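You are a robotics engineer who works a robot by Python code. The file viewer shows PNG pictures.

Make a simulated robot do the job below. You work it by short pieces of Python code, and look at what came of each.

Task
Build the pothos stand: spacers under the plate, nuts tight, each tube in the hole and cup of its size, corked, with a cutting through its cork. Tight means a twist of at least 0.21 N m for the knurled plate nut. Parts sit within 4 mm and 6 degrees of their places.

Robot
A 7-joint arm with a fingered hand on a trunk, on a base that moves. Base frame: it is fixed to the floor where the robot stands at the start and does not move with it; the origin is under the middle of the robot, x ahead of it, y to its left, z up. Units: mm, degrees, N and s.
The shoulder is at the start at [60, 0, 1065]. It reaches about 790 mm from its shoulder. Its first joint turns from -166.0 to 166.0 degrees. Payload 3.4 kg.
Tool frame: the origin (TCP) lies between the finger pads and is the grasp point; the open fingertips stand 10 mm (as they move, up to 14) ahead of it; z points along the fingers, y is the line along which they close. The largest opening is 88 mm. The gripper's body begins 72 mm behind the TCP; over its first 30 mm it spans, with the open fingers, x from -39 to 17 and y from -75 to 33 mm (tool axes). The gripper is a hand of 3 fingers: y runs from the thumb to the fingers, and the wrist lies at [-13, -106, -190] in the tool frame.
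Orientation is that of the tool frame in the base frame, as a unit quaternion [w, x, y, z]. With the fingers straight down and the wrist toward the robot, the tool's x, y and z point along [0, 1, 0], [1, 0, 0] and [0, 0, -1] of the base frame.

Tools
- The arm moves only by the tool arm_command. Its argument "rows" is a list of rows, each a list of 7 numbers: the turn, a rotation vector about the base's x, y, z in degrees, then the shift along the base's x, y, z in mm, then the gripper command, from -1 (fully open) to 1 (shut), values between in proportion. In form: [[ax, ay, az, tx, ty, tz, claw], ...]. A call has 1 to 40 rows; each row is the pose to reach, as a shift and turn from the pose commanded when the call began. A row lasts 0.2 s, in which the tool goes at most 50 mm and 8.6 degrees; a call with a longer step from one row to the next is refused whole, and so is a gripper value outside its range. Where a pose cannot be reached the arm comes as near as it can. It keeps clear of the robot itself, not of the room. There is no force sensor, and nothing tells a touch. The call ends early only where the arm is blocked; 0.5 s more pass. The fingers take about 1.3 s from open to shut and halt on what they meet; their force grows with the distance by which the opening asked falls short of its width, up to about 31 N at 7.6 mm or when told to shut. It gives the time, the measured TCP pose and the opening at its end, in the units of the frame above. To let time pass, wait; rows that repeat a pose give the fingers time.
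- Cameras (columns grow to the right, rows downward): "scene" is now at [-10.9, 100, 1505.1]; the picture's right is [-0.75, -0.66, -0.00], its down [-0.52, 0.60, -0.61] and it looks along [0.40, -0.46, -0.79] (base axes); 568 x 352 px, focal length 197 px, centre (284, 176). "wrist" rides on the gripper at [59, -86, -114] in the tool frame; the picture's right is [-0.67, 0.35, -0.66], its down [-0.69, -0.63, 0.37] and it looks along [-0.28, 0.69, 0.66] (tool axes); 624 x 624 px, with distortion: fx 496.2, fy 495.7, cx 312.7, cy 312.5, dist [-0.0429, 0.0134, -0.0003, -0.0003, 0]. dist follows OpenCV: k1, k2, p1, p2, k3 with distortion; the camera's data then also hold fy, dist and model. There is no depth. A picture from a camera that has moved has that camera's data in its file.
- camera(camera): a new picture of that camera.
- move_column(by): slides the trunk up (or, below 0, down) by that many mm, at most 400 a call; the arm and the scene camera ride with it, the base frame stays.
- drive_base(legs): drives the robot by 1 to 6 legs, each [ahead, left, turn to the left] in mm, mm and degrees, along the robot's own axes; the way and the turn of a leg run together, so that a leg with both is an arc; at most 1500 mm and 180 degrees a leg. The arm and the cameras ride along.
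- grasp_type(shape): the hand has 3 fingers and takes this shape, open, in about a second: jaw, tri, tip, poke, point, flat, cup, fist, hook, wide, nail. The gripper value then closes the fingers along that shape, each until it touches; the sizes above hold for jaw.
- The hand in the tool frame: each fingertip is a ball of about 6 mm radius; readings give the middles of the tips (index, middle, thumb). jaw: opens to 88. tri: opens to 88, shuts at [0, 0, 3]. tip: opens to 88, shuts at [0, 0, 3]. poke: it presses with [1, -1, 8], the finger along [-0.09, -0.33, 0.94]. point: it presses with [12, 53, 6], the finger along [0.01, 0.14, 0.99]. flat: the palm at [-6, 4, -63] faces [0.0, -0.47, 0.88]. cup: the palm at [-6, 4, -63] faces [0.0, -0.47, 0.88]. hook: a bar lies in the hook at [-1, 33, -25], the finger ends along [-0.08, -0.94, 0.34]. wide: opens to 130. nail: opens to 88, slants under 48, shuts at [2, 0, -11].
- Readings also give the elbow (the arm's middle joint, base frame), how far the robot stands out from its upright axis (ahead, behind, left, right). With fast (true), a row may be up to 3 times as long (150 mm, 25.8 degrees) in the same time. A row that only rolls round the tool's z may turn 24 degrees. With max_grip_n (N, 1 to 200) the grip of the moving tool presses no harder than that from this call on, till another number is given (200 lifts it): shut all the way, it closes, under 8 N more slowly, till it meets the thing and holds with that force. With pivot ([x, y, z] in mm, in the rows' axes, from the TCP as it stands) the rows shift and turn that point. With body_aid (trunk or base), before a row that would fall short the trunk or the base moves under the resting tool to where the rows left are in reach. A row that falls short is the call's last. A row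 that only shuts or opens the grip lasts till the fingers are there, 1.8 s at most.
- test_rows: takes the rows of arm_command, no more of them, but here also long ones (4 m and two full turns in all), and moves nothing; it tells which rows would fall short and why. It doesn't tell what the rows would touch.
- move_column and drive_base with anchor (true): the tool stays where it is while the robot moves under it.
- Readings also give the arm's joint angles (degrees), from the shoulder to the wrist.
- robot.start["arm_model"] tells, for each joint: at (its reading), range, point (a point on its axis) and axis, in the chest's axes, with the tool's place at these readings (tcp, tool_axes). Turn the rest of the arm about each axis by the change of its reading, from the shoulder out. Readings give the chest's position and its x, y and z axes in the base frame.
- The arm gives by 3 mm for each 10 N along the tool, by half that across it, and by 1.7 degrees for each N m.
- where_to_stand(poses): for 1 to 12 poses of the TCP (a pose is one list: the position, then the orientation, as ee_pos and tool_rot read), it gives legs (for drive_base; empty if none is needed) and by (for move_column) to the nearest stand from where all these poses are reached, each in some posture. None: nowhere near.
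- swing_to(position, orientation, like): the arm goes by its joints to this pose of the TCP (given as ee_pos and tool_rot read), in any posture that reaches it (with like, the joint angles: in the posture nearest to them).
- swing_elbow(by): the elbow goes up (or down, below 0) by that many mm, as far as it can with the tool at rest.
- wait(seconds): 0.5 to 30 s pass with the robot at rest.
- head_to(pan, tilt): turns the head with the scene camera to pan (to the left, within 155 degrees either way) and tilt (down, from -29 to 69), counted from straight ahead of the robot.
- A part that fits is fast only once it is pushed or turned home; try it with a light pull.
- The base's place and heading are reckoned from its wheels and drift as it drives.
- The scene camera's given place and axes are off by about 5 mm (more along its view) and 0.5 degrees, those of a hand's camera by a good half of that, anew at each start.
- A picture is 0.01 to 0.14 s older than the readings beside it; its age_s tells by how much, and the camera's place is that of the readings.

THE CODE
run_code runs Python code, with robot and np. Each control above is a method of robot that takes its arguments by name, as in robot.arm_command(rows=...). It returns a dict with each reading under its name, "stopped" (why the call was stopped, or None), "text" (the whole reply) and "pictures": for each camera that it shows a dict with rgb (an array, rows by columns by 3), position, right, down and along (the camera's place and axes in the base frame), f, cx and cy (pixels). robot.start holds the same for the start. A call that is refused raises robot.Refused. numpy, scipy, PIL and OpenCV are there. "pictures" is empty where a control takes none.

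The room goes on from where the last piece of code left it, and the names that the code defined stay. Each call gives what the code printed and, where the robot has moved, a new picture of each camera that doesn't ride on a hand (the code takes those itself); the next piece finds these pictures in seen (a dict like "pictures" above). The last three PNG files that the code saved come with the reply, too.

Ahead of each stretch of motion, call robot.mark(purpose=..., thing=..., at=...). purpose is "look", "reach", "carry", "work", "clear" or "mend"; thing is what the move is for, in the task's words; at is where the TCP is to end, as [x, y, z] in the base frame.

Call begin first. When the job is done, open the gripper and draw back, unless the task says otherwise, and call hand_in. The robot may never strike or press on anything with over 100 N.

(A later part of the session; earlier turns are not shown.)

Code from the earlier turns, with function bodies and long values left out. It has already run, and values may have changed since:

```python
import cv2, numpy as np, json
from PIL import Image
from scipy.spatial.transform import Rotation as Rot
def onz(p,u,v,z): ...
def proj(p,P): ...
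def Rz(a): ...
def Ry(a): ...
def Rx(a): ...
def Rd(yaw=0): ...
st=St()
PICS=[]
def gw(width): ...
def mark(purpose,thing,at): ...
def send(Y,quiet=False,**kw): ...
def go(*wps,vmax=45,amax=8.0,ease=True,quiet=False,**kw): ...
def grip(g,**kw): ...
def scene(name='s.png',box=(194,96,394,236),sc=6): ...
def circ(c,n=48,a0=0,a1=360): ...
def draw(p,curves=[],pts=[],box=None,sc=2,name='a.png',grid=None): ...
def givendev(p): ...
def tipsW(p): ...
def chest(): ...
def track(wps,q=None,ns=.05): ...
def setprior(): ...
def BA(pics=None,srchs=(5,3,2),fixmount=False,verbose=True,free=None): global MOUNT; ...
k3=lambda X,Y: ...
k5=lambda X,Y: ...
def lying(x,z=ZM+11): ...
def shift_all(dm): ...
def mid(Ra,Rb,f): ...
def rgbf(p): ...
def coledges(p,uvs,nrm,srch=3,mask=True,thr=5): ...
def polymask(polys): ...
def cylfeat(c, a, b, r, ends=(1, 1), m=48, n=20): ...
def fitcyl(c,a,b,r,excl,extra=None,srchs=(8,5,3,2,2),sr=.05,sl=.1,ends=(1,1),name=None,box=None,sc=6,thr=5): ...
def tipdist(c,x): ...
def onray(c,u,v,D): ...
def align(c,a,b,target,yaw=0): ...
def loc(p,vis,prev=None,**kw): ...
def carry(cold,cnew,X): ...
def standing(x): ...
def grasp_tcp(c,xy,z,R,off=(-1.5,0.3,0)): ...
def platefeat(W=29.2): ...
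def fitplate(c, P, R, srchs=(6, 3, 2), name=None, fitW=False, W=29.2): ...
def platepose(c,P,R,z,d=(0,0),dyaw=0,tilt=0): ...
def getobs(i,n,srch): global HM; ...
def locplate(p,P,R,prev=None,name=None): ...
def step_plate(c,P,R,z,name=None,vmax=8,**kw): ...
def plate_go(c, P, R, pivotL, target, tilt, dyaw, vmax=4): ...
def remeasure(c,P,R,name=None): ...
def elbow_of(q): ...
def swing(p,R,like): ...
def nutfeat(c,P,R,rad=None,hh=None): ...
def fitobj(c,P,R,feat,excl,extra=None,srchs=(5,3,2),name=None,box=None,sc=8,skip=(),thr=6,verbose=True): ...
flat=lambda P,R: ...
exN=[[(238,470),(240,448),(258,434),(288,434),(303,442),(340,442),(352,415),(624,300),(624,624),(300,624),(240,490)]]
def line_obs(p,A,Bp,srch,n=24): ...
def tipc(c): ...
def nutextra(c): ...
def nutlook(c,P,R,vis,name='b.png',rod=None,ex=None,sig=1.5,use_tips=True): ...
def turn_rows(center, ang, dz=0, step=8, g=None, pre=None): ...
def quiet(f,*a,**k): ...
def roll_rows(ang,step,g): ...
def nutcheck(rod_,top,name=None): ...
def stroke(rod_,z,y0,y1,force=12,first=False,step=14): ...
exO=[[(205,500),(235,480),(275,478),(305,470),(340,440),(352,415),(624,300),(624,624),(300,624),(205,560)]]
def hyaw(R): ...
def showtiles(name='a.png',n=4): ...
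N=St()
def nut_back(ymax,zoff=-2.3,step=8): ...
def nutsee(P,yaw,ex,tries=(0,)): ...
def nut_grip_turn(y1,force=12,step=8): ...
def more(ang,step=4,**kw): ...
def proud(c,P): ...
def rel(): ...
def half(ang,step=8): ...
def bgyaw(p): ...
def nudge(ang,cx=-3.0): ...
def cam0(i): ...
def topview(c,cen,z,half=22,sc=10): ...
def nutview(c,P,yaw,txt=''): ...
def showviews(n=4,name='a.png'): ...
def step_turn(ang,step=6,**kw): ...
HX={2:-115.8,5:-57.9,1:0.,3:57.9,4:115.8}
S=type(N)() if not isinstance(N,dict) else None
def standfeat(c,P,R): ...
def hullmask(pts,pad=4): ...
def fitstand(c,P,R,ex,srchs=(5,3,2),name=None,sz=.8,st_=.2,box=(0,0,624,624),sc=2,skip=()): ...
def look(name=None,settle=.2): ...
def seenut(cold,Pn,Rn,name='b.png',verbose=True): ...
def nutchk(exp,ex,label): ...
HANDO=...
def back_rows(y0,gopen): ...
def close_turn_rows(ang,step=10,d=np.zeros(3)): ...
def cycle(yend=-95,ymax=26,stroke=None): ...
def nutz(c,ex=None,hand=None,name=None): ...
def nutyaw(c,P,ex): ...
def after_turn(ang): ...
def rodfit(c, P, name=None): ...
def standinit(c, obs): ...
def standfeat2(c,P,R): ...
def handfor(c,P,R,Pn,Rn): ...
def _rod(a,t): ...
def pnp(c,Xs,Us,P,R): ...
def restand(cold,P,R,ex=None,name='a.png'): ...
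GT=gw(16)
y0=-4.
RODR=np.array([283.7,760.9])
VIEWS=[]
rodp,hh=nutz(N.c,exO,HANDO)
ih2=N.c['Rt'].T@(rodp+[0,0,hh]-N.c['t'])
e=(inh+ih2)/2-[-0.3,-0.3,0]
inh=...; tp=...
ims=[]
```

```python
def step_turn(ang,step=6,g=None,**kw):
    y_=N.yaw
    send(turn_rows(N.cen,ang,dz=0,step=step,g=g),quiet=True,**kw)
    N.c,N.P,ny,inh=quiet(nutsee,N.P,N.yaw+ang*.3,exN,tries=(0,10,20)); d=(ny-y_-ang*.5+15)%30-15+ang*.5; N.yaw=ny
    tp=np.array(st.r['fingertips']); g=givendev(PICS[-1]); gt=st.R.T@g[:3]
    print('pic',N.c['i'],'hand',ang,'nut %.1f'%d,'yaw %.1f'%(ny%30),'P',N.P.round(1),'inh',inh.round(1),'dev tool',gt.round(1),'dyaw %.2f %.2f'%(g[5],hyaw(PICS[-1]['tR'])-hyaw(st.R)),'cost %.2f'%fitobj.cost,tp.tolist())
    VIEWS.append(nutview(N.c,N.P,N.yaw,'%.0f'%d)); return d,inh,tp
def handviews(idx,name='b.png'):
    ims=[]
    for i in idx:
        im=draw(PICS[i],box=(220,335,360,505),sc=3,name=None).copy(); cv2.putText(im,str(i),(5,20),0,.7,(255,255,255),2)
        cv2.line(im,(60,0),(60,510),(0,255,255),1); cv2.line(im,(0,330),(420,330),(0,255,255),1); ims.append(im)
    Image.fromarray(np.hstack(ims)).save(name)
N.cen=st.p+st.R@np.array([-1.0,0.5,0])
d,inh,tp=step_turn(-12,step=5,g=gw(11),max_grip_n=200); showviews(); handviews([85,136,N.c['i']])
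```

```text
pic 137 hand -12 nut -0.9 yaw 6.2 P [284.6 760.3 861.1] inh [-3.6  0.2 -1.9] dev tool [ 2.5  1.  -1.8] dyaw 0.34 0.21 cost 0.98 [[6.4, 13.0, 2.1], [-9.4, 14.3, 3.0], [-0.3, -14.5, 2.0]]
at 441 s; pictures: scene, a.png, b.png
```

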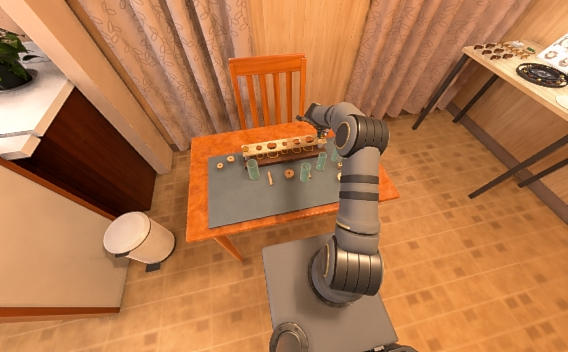

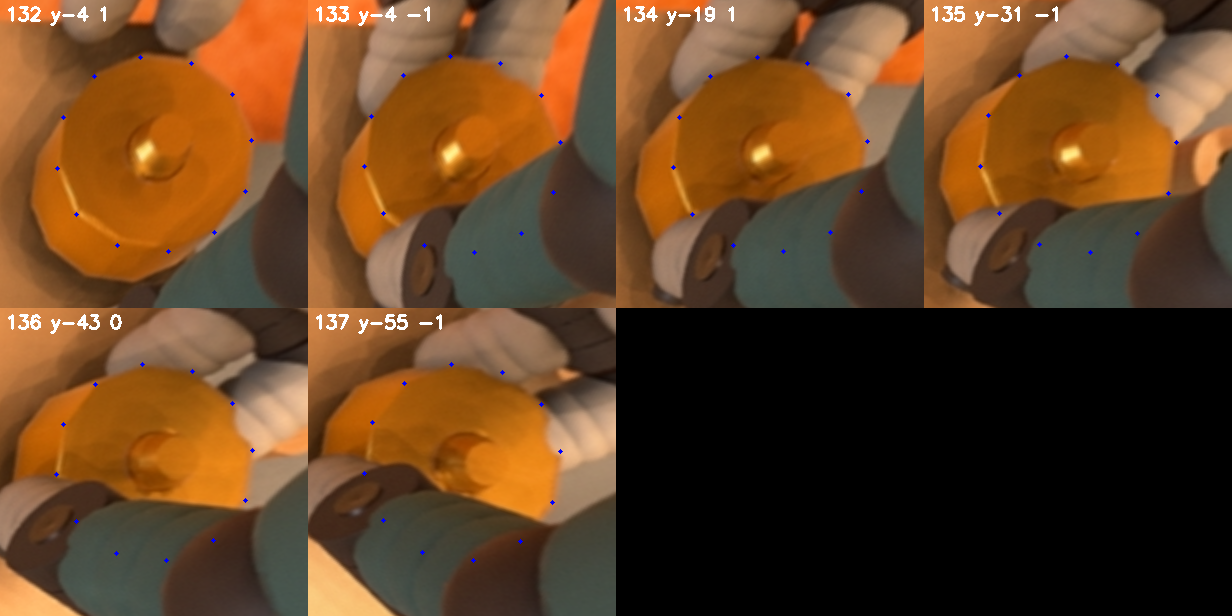

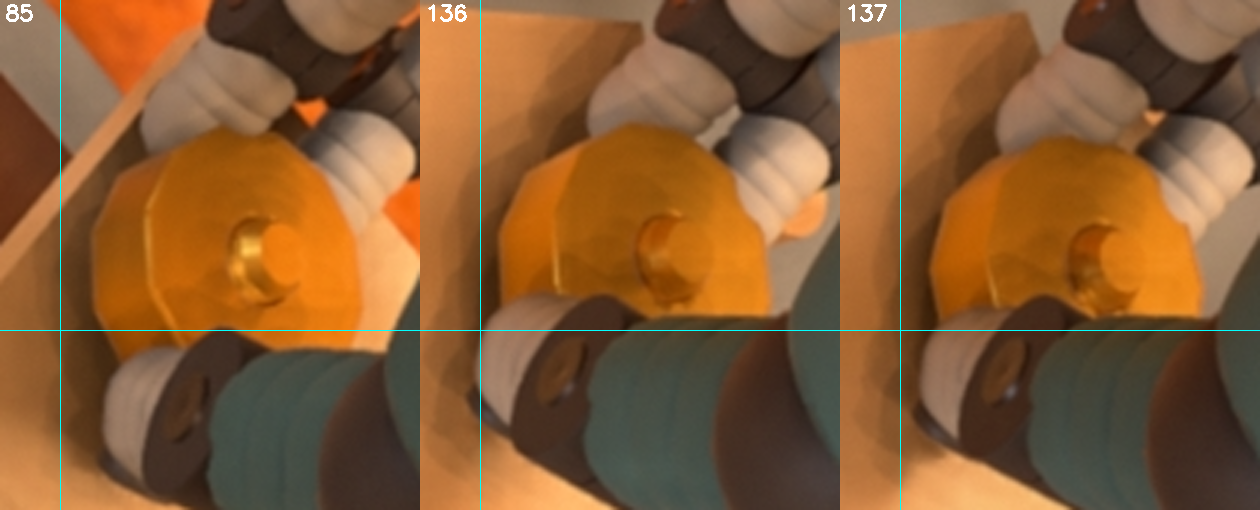

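```python
N.cen=st.p+st.R@np.array([-1.5,0.5,0])
d,inh,tp=step_turn(-12,step=6); showviews(); handviews([85,137,N.c['i']])
```

```text
pic 138 hand -12 nut -7.6 yaw 28.6 P [285.1 760.  861.1] inh [-4.1  0.7 -2. ] dev tool [ 2.5  0.9 -2. ] dyaw 0.96 0.84 cost 1.04 [[4.7, 13.8, 3.5], [-8.8, 15.1, 2.6], [-0.1, -14.3, 2.1]]
at 442 s; pictures: scene, a.png, b.png
```

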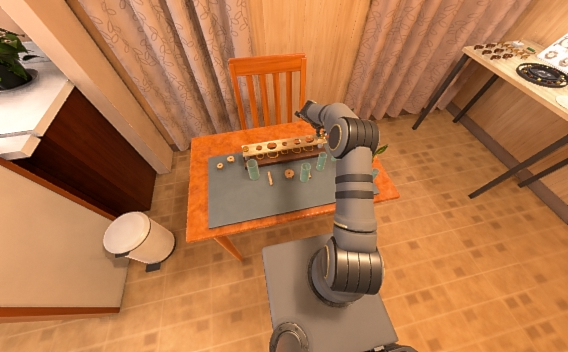

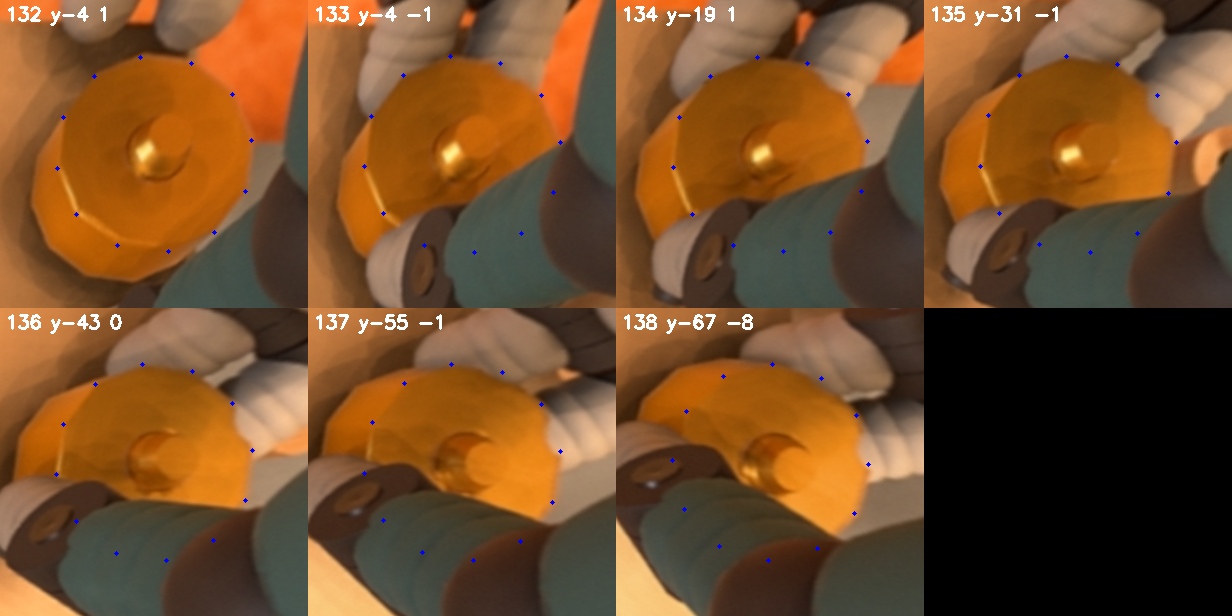

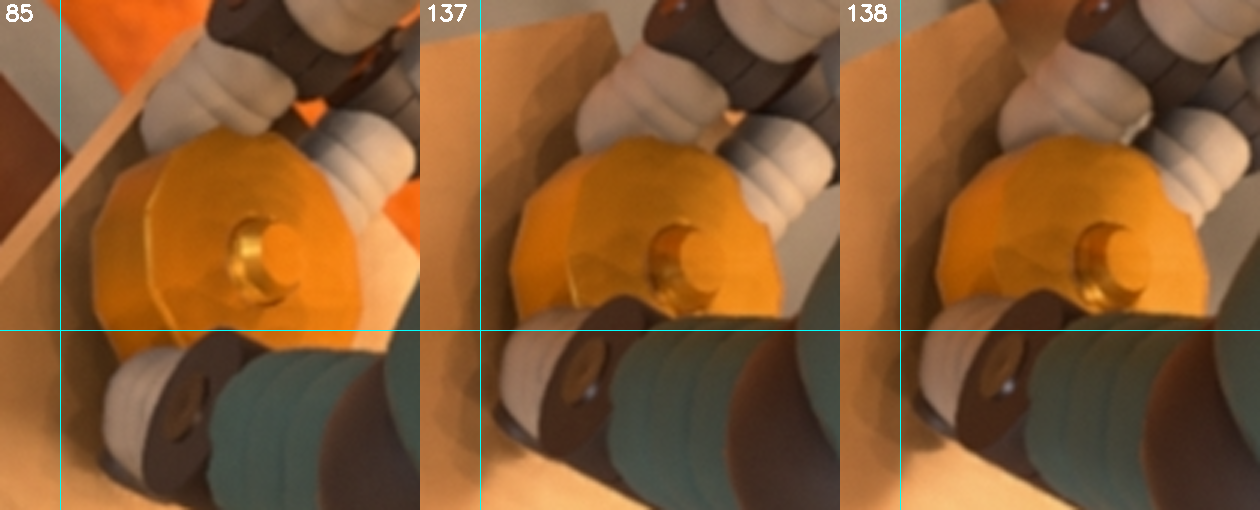

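```python
mark('clear','second plate nut',st.p+[0,0,40])
grip(gw(46),quiet=True)
d,inh,tp=nutchk(0,exO,'open'); print(N.yaw%30,nutyaw(N.c,N.Pm,exO),'twist now',hyaw(PICS[-1]['tR'])-hyaw(st.R)); rodp,hh=nutz(N.c,exO,HANDO); draw(N.c,name='w.png')
sp=scene('s.png',box=(210,115,390,205),sc=8)
```

```text
open pic 139 yaw -67 slip -1.0 P [283.9 760.2 861.1] inh [-1.7  0.3 -2.5] dev [-0.4 -0.3 -1.1] dyaw -0.04 w 44.8 [[5, 29, 4], [-9, 29, 2], [0, -30, 2]] t 443.1
27.601811615151036 (28.0, np.float64(0.17), np.float64(0.46)) twist now -0.07497265851618806
    rod [282.6 761.  849.7] yaw -0.85 nut top over plate 13.38 model 12.80 turned 1505
at 443 s; pictures: scene, w.png, s.png
```

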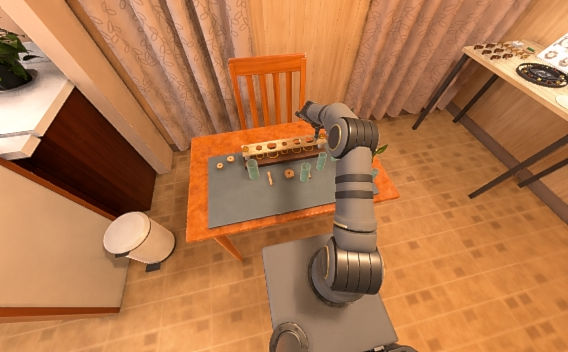

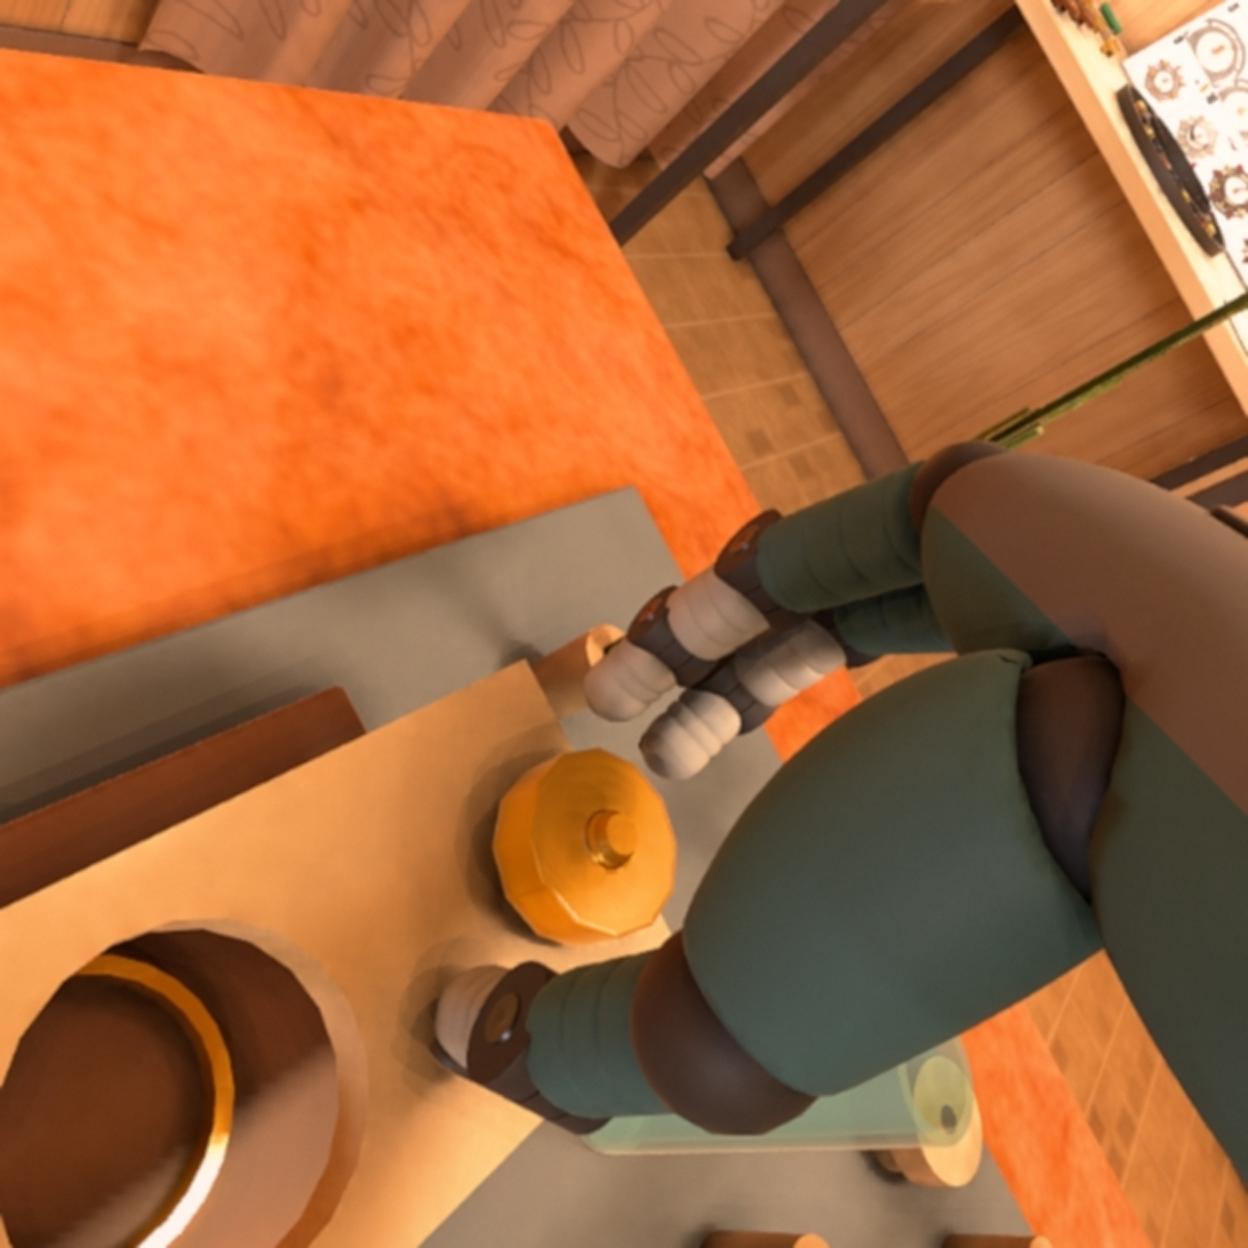

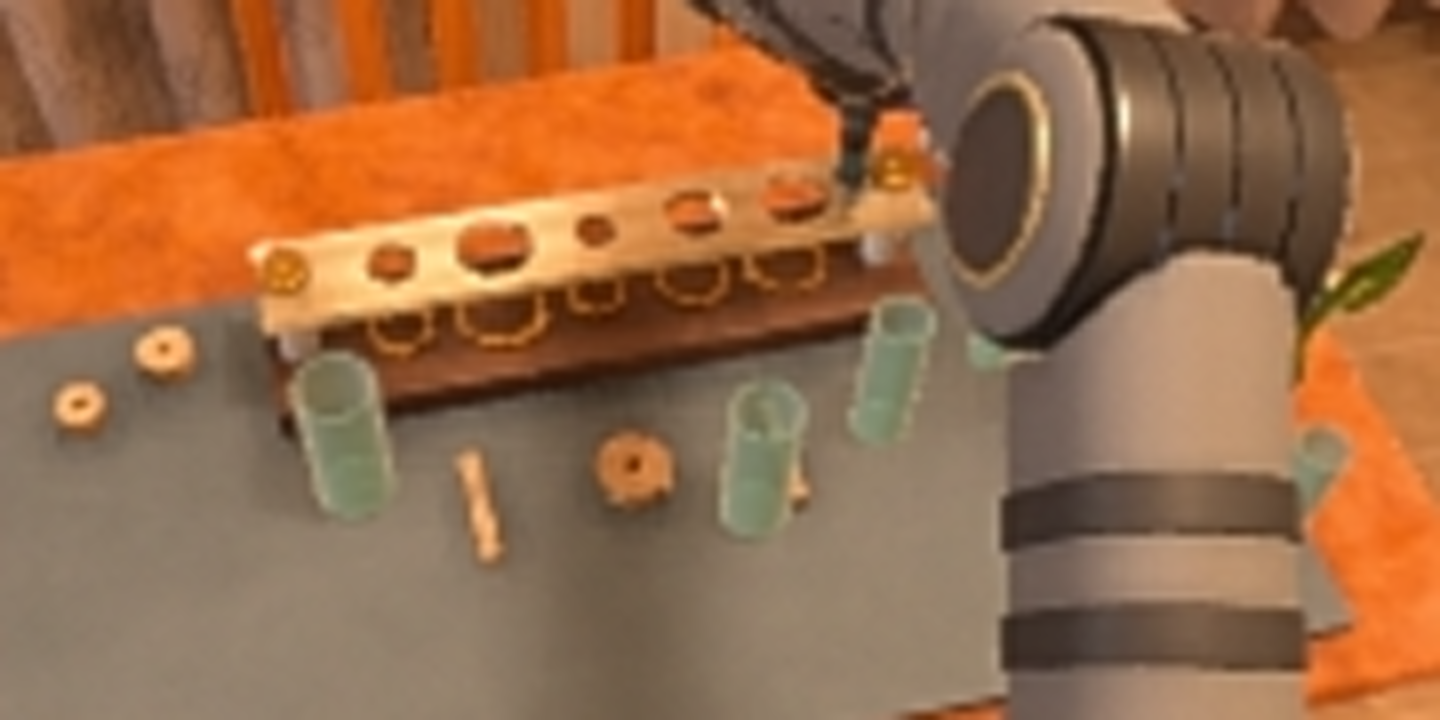

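```python
S.P=np.array([108.3,763.4,848.3]); S.R=Rz(-.85)
f=lambda x,y,z:onz(sp,210+x/8-.44,115+y/8-.44,z)
o4=np.array([163.8,613.1,857])-f(768,408,857); print(o4)
for n,(x,y,z) in dict(t3=(902,318,857),t5=(336,385,857),cB=(164,348,783.5),cA=(79,403,783.5),cC=(633,464,783.5)).items(): print(n,(f(x,y,z)+o4).round(0))
TR_={1:12.05,2:14.5,3:16.95,4:19.45,5:21.95}; TL=94.0
xy=(f(902,318,857)+o4)[:2]
mark('reach','tube 3',[*xy,845])
go((st.p+[0,0,26],st.R,gw(54)),((268,715,896),Rd(-45),gw(64)),((xy[0],xy[1],884),Rd(-22),gw(64)),vmax=35)
c=look('w.png')
```

```text
[-7.9492849  -3.12740806  0.        ]
t3 [250. 655. 857.]
t5 [-49. 677. 857.]
cB [-146.  786.  784.]
cA [-196.  756.  783.]
cC [102. 644. 784.]
t 445.9 p [250.4 655.2 883.6] dp [ 0.1  0.4 -0.4] dR [0.16 0.   0.12] w 64.0 q [ 34.  24.  20. 117. -78.  10.  77.] stop None
at 446 s; pictures: scene, w.png
```

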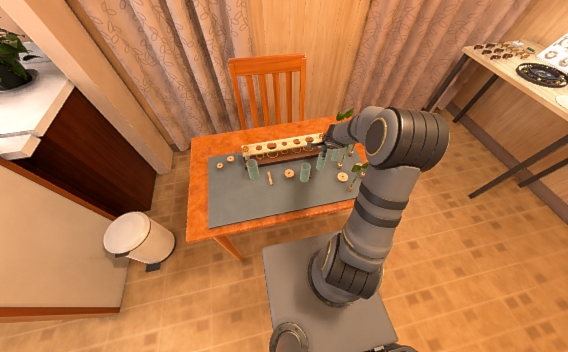

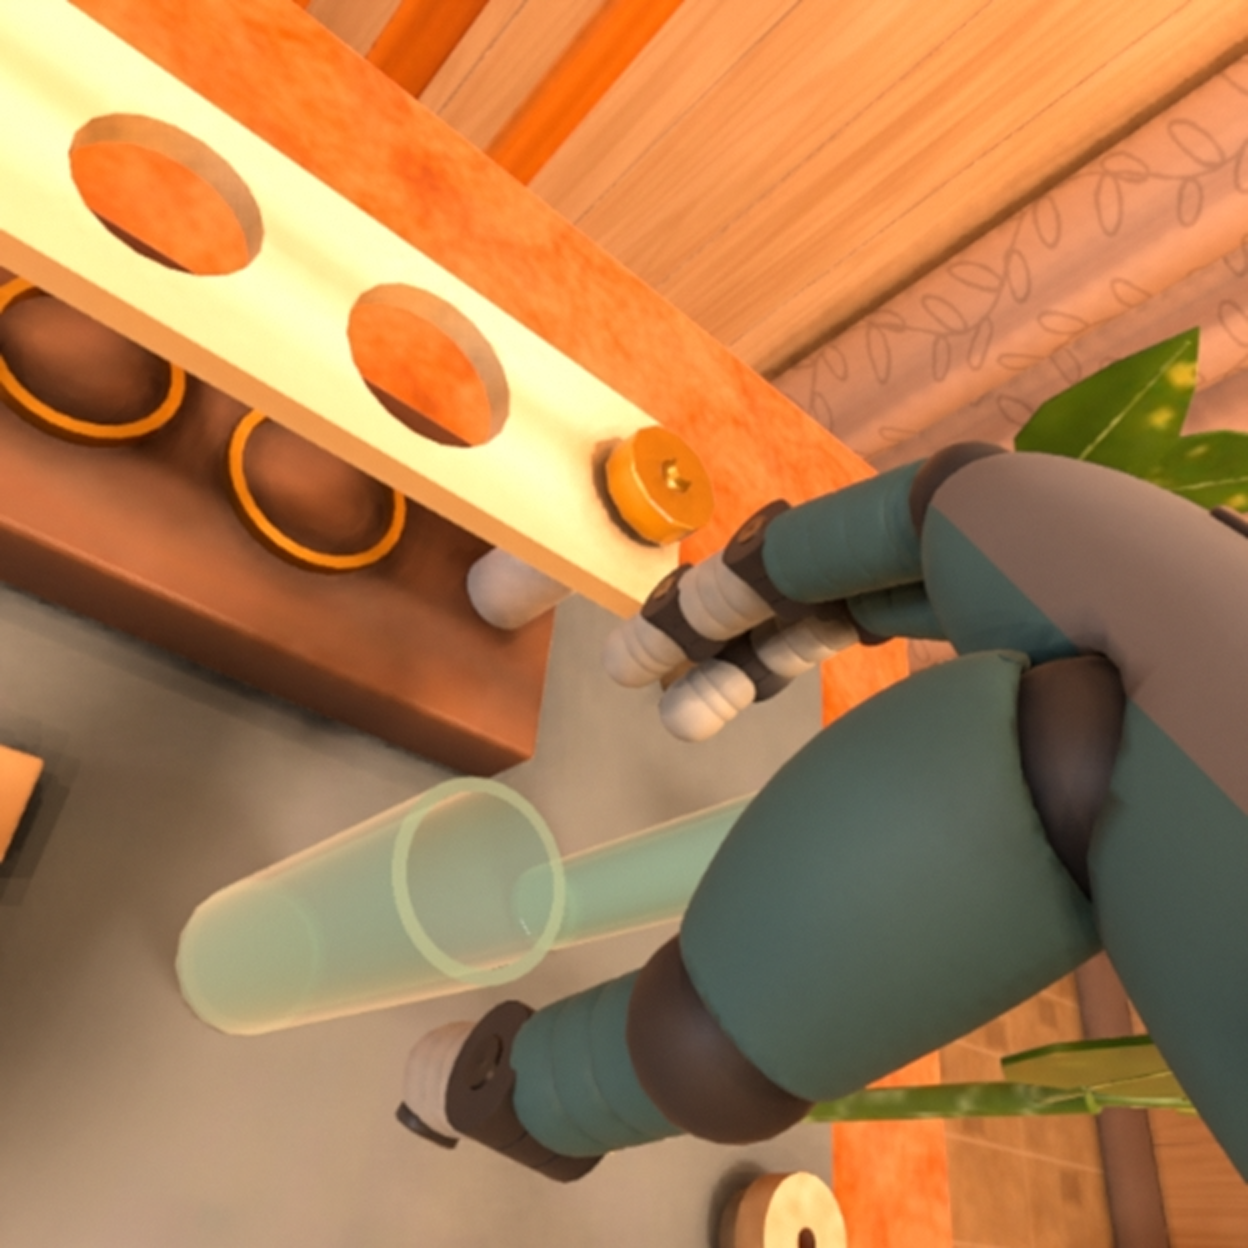

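```python
TB=type(N)(); TB.r=16.95; TB.ids=(0,1,2,3)
def tubefeat(c,P,R):
    # origin at the rim's middle, z up
    r=TB.r; o=(c['position']-P)@R; d=-o[:2]; D=np.linalg.norm(d); d=np.r_[d/D,0]; nn=np.cross([0,0,1],d); k=np.sqrt(max(0,1-(r/D)**2)); X=[];T=[];id_=[]
    a=np.linspace(0,2*np.pi,48,endpoint=False)[:,None]
    for idd,rr in ((0,r),(1,r-2.5)):
        X+=list(rr*(np.cos(a)*d+np.sin(a)*nn)); T+=list(-np.sin(a)*d+np.cos(a)*nn); id_+=[idd]*48
    z=np.linspace(-6,-TL+5,28)[:,None]
    for sg in (-1,1): X+=list(z*[0,0,1.]+r*(sg*nn*k-d*r/D)); T+=[[0,0,1.]]*28; id_+=[2]*28
    a=np.radians(np.linspace(110,250,24))[:,None]
    X+=list([0,0,-TL+TB.ch]+r*(np.cos(a)*d+np.sin(a)*nn)); T+=list(-np.sin(a)*d+np.cos(a)*nn); id_+=[3]*24
    X,T,id_=np.array(X),np.array(T,float),np.array(id_); id_[~np.isin(id_,TB.ids)]=-1
    return X,T,id_
TB.ch=0.0
HANDM=[(298,318),(320,295),(340,283),(362,255),(460,222),(480,215),(624,250),(624,624),(440,560),(370,575),(280,595),(195,570),(198,520),(235,495),(310,478),(340,440),(328,372),(300,345)]
def fittube(c,xy,k,ex,name='a.png',box=None,zs=.5,srchs=(6,4,2,1.5)):
    TB.r=TR_[k]; TB.ids=(0,1,2,3); x_,y_=proj(c,[*xy,815])[0]
    P,R=fitobj(c,np.r_[xy,857.2],np.eye(3),tubefeat,ex,extra=lambda P_,R_:np.r_[np.degrees(R_[:2,2])/.2,(P_[2]-857.2)/zs,Rot.from_matrix(R_).as_rotvec()[2]*100],srchs=srchs,name=name,box=box or (x_-120,y_-90,x_+140,y_+80),sc=5,thr=4)
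    return P,R
xy=onz(c,239.5,440,857.2)[:2]; print(xy)
Pt,Rt=fittube(c,xy,3,[HANDM],zs=1)
S.P,S.R=fitobj(c,S.P,S.R,standfeat2,[HANDM],extra=lambda P_,R_:np.r_[np.degrees(R_[:2,2])/.2,(P_[2]-848.3)/.8],srchs=(5,3,2),name='b.png',box=(0,0,624,624),sc=2)
```

```text
[250.15772118 654.28415931]
P [250.89 655.1  857.06] yaw -0.0 tilt [-0.1 -0.1] sd [0.1 0.1 0.1 0.  0.  0.6] [(0, 45, 0.14), (1, 44, 0.09), (2, 55, 0.1), (3, 24, 0.2)]
P [107.84 763.56 848.59] yaw -1.3 tilt [-0.4  0.3] sd [0.  0.2 0.2 0.1 0.1 0.1] [(33, 12, 0.93), (34, 19, 0.14), (3, 40, 0.21), (4, 40, 0.59), (6, 27, 0.25), (7, 23, 0.09), (8, 22, 0.11), (9, 1, 0.41), (23, 16, 0.51), (24, 19, 0.22)]
at 446 s; pictures: a.png, b.png
```

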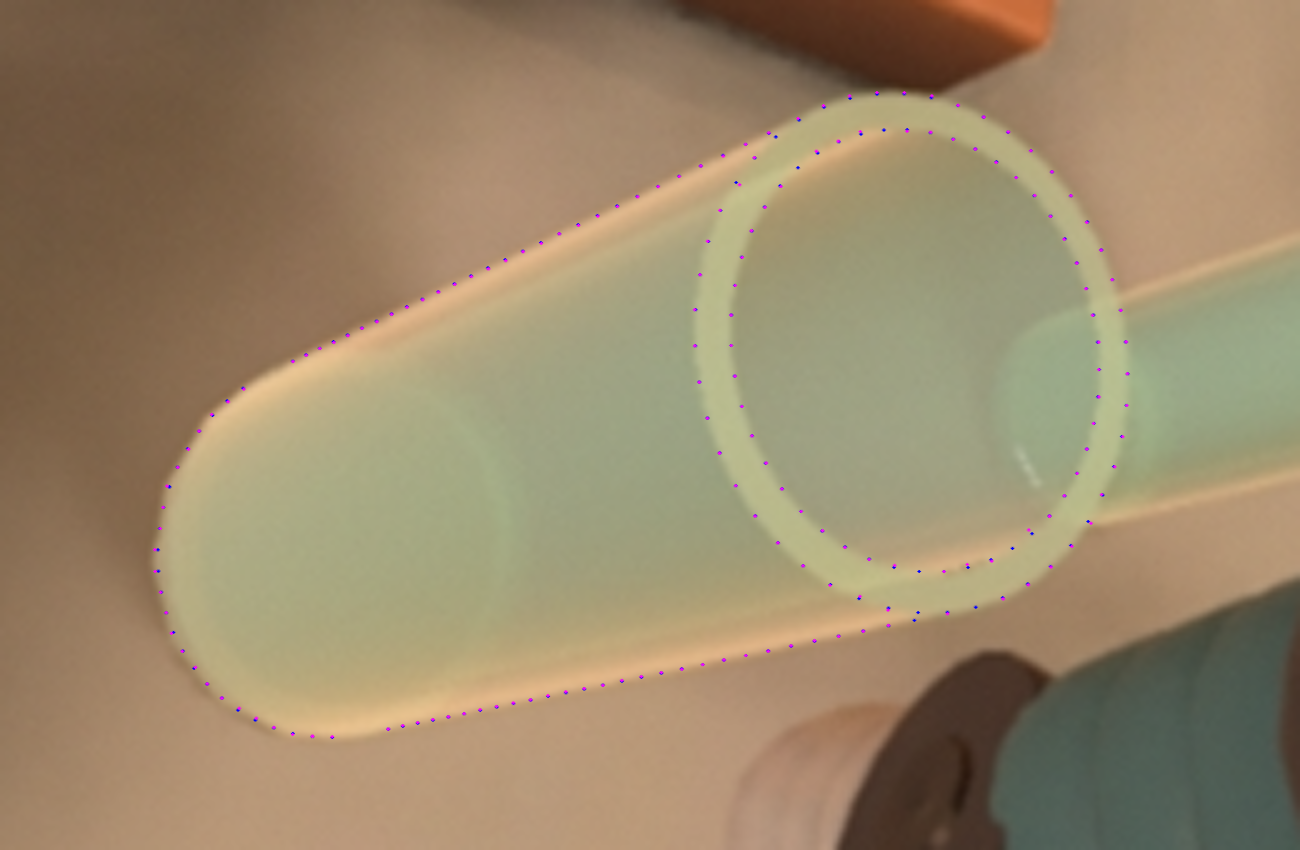

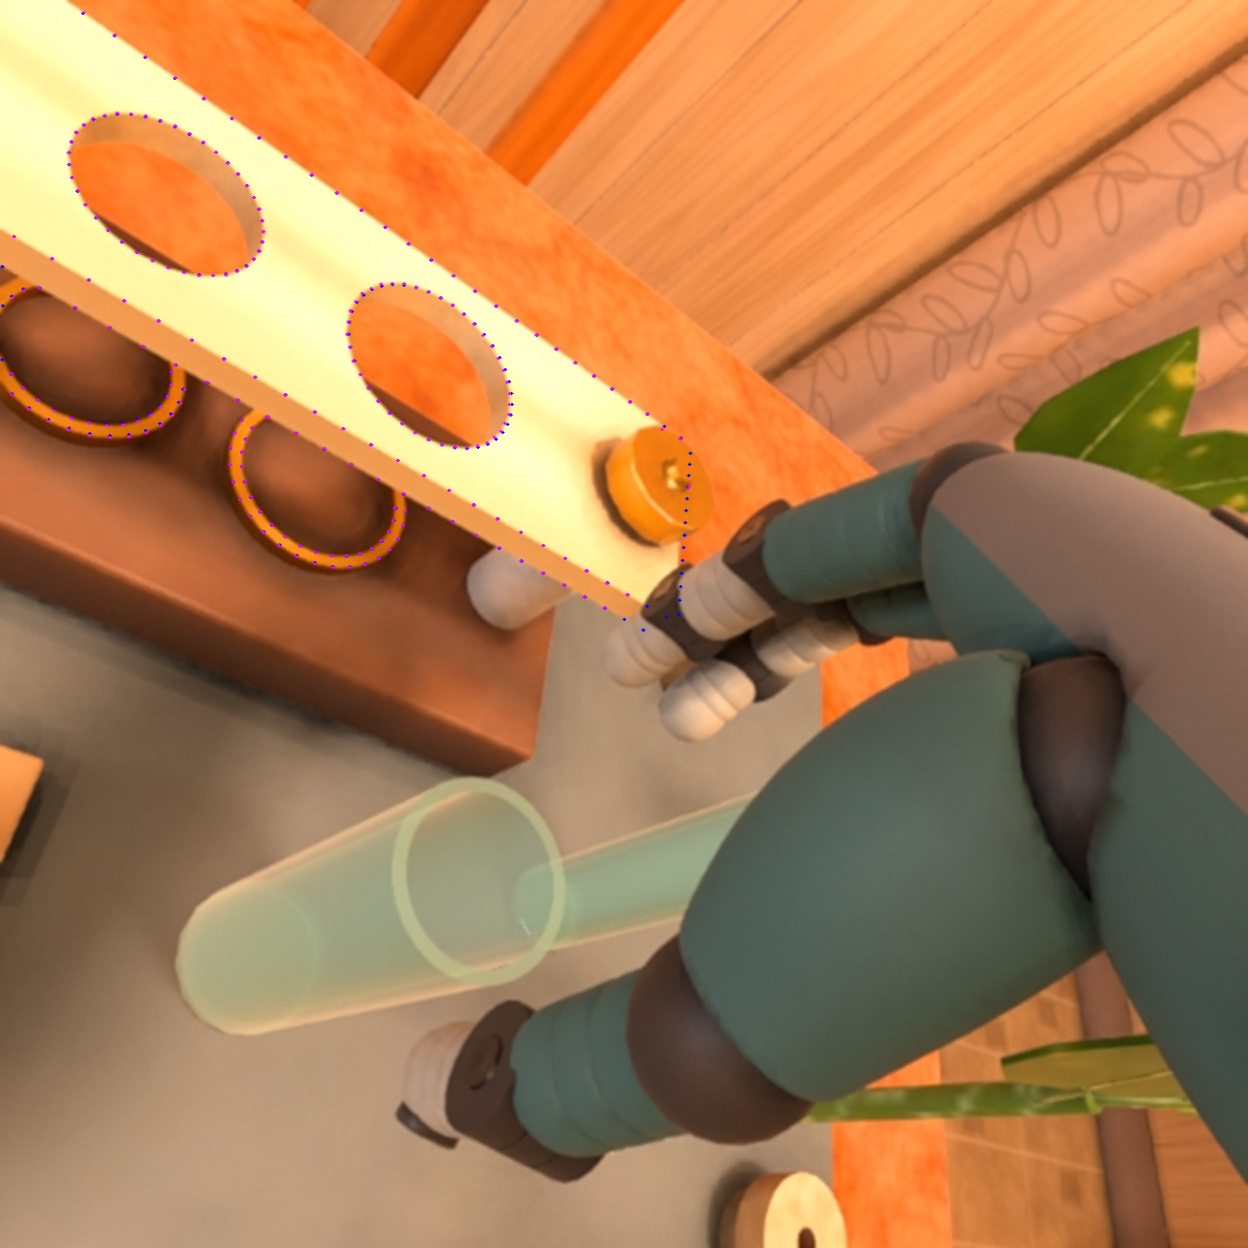

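```python
def hole(k,P=None,R=None): return (S.P if P is None else P)+(S.R if R is None else R)@[HX[k],0,0]
def take_tube(c,Pt,k,Rg,depth=11,force=10):
    tg=grasp_tcp(c,Pt[:2],Pt[2]-depth,Rg,off=(-1.2,-0.3,0)); mark('reach','tube %d'%k,tg)
    go((tg-Rg[:,2]*22,Rg),(tg,Rg,gw(2*TR_[k]+16)),vmax=18)
    r=grip(gw(2*TR_[k]-11),max_grip_n=force); print(r['fingertips'])
    return 2*TR_[k]-10.8<r['grip_width']<2*TR_[k]-2
Rg=Rd(-22); ok=take_tube(c,Pt,3,Rg); print(ok)
if ok:
    H=hole(3); zt=848.3+TL-11
    mark('carry','tube 3',[H[0],H[1],790.5+TL-11])
    go((st.p+[0,0,50],Rg),(st.p+[-8,12,104],Rg),((H[0]+18,H[1]-25,zt+24),Rd(-17)),((H[0]-1,H[1],zt+10),Rd(-15)),vmax=32)
    c=look('w.png'); print(st.r['fingertips'])
```

```text
t 447.2 p [249.1 655.6 846.2] dp [-0.4  0.6  0.3] dR [-0.   -0.    0.12] w 48.2 q [  31.   31.   18.  117. -111.   11.  110.] stop None
t 448.4 p [249.3 655.7 846.4] dp [-0.2  0.7  0.5] dR [-0.   -0.    0.12] w 27.3 q [  31.   31.   18.  117. -111.   11.  110.] stop None
[[5.4, 17.4, 3.4], [-9.5, 18.4, 2.8], [-0.4, -20.9, 2.0]]
True
t 450.7 p [163.8 763.5 941.7] dp [-1.   1.3  0.4] dR [-0.08 -0.09 -0.21] w 27.1 q [ 28.  37.  34.  89. -55.  31.  50.] stop None
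[[5.4, 17.4, 3.4], [-9.0, 19.8, 3.4], [-0.4, -20.9, 2.0]]
at 451 s; pictures: scene, w.png
```

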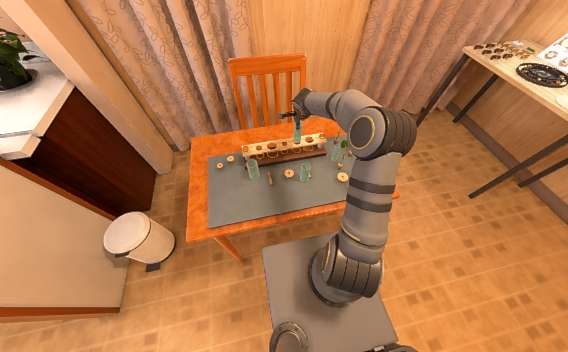

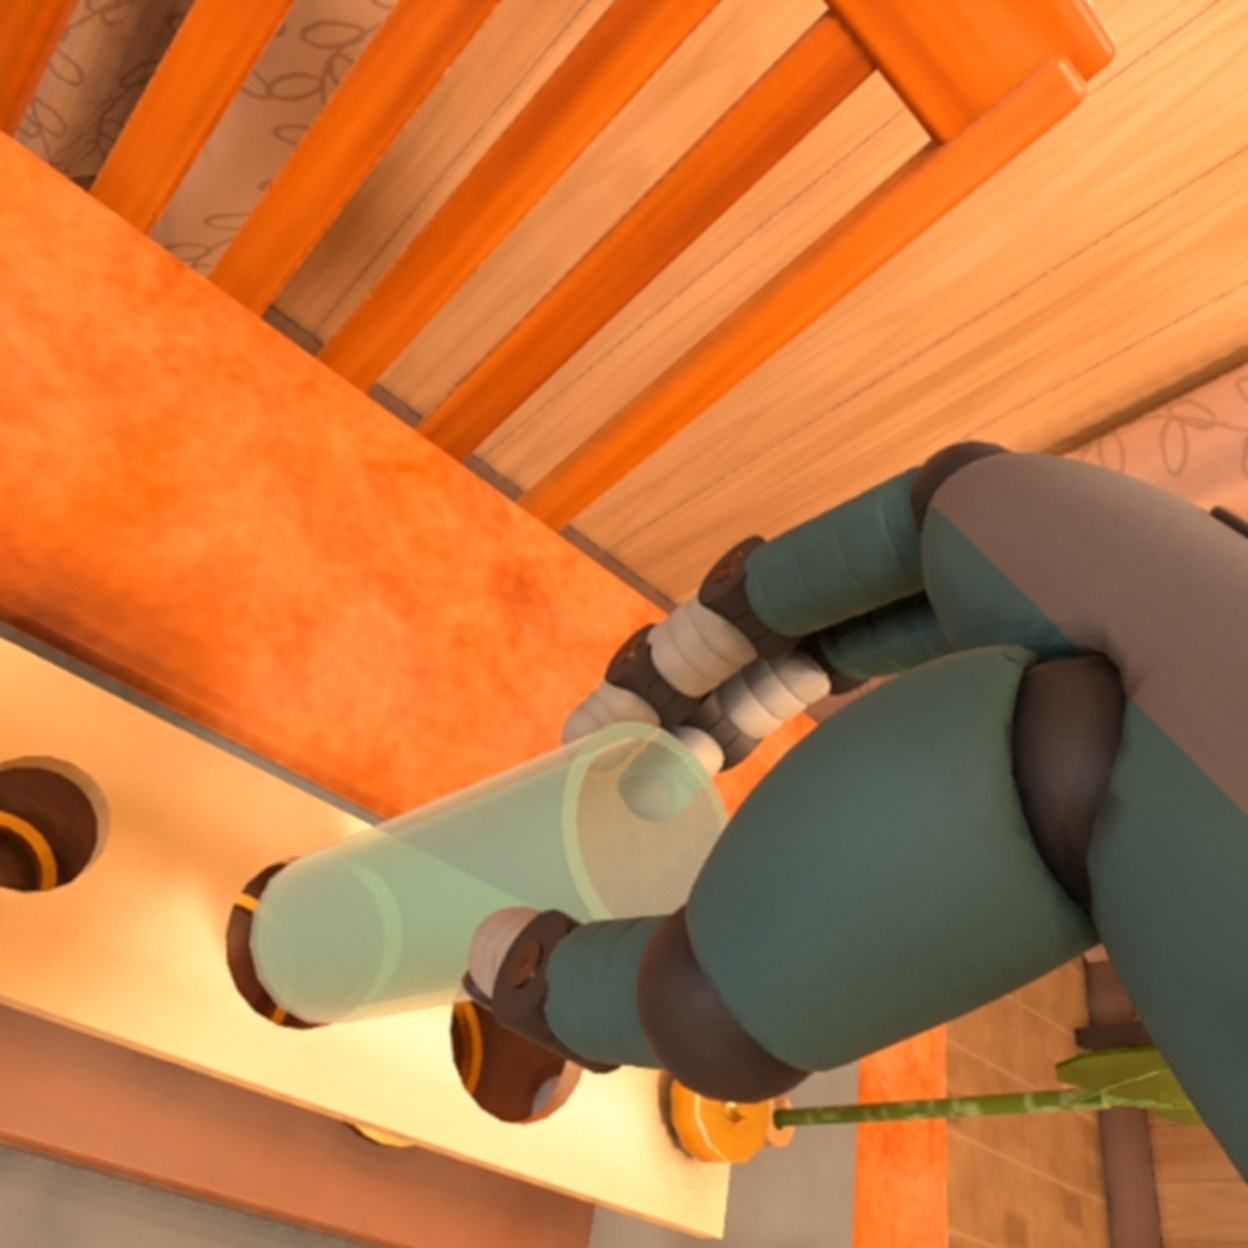

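```python
HANDG=[(278,355),(300,340),(305,322),(345,285),(360,268),(445,232),(470,215),(624,250),(624,624),(440,548),(370,553),(320,535),(295,540),(228,498),(232,460),(250,450),(275,452),(342,452),(350,420),(368,402),(372,385),(335,358),(300,362),(280,374)]
HANDT2=[(335,350),(345,285),(360,268),(445,232),(470,215),(624,250),(624,624),(440,548),(370,553),(320,535),(295,540),(228,498),(232,460),(250,450),(275,452),(342,452),(350,420),(368,402)]
def seetube(c,P,R,k,name='a.png',srchs=(6,4,2,1.5),tries=True,verbose=True,ids=(0,1,2,3)):
    TB.r=TR_[k]; TB.ids=ids; best=None; T_=tipsW(c)
    def ex(P_,R_):
        d=(T_-P_)@R_; rr=np.linalg.norm(d[:,:2],axis=1)
        return np.r_[(rr[:2].mean()-rr[2])/1.5,Rot.from_matrix(R.T@R_).as_rotvec()[2]*100]
    cand=[(0,0)]+([(a,b) for a in(-3,0,3) for b in(-3,0,3) if a or b] if tries else [])
    for a,b in cand:
        R0=Rx(a)@Ry(b)@R; piv=P-R[:,2]*13
        P_,R_=fitobj(c,piv+R0[:,2]*13,R0,tubefeat,[HANDT2],extra=ex,srchs=srchs,verbose=False,thr=4)
        if best is None or fitobj.cost<best[0]: best=(fitobj.cost,P_,R_)
    P,R=fitobj(c,best[1],best[2],tubefeat,[HANDT2],extra=ex,srchs=(2,1.5),name=name,box=(100,335,380,545),sc=5,thr=4,verbose=verbose)
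    return P,R
def tubemask(c,P,R,k):
    a=np.linspace(0,2*np.pi,24)[:,None]; ring=TR_[k]*(np.cos(a)*R[:,0]+np.sin(a)*R[:,1])
    return hullmask(proj(c,np.vstack([P+ring,P+ring-TL*R[:,2]])),3)
def seeboth(c,P,R,k,**kw):
    P,R=seetube(c,P,R,k,**kw)
    Ps,Rs=fitstand(c,S.P,S.R,[HANDG,tubemask(c,P,R,k)]+S.masks(c),srchs=(5,3,2),name='b.png',box=(0,300,400,624),sc=3.5)
    H=hole(k,Ps,Rs); bot=P-TL*R[:,2]; t=(H[2]-bot[2])/R[2,2]
    print('pic',c['i'],'rim in hand',(c['Rt'].T@(P-c['t'])).round(2),'bottom-hole',(bot-H).round(2),'axis at plate',(bot+t*R[:,2]-H)[:2].round(2),'tilt',np.degrees(R[:2,2]-Rs[:2,2]).round(1),'dev',givendev(PICS[c['i']]).round(1))
    return P,R,H
S.placed={}
def _masks(c):
    out=[]
    for k in S.placed:
        H=hole(k); 
        if ((H-c['position'])@c['along'])>60: out.append(tubemask(c,H+[0,0,36.2],np.eye(3),k))
    for sg in (-1,1):
        Pn=S.P+S.R@[sg*174.65,0,0]
        if ((Pn-c['position'])@c['along'])>60: out.append(hullmask(proj(c,np.vstack([circ([*(Pn+[0,0,13]),14.5]),circ([*(Pn+[0,0,3]),14.5])]))))
    return out
S.masks=_masks
Pt,Rt,H=seeboth(c,c['t']+c['Rt']@[-1.2,-.3,-11],np.eye(3),3)
```

```text
P [166.16 760.98 955.31] yaw -0.0 tilt [3.4 0.8] sd [0.1 0.2 0.2 0.1 0.1 0.6] [(0, 26, 0.41), (1, 26, 0.22), (2, 20, 0.57), (3, 21, 0.35)]
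P [107.79 763.54 849.11] yaw -0.7 tilt [ 0.2 -0.1] sd [0.1 0.1 0.2 0.2 0.1 0. ] [(1, 24, 0.25), (4, 18, 0.28), (6, 13, 0.11), (7, 29, 0.07), (8, 25, 0.1), (9, 3, 0.18)]
pic 141 rim in hand [ -2.31  -2.26 -13.45] bottom-hole [-5.13 -3.2  12.58] axis at plate [-5.88 -3.38] tilt [3.2 0.9] dev [ 0.5  2.5  1.   0.1 -0.1 -0.1]
at 451 s; pictures: a.png, b.png
```

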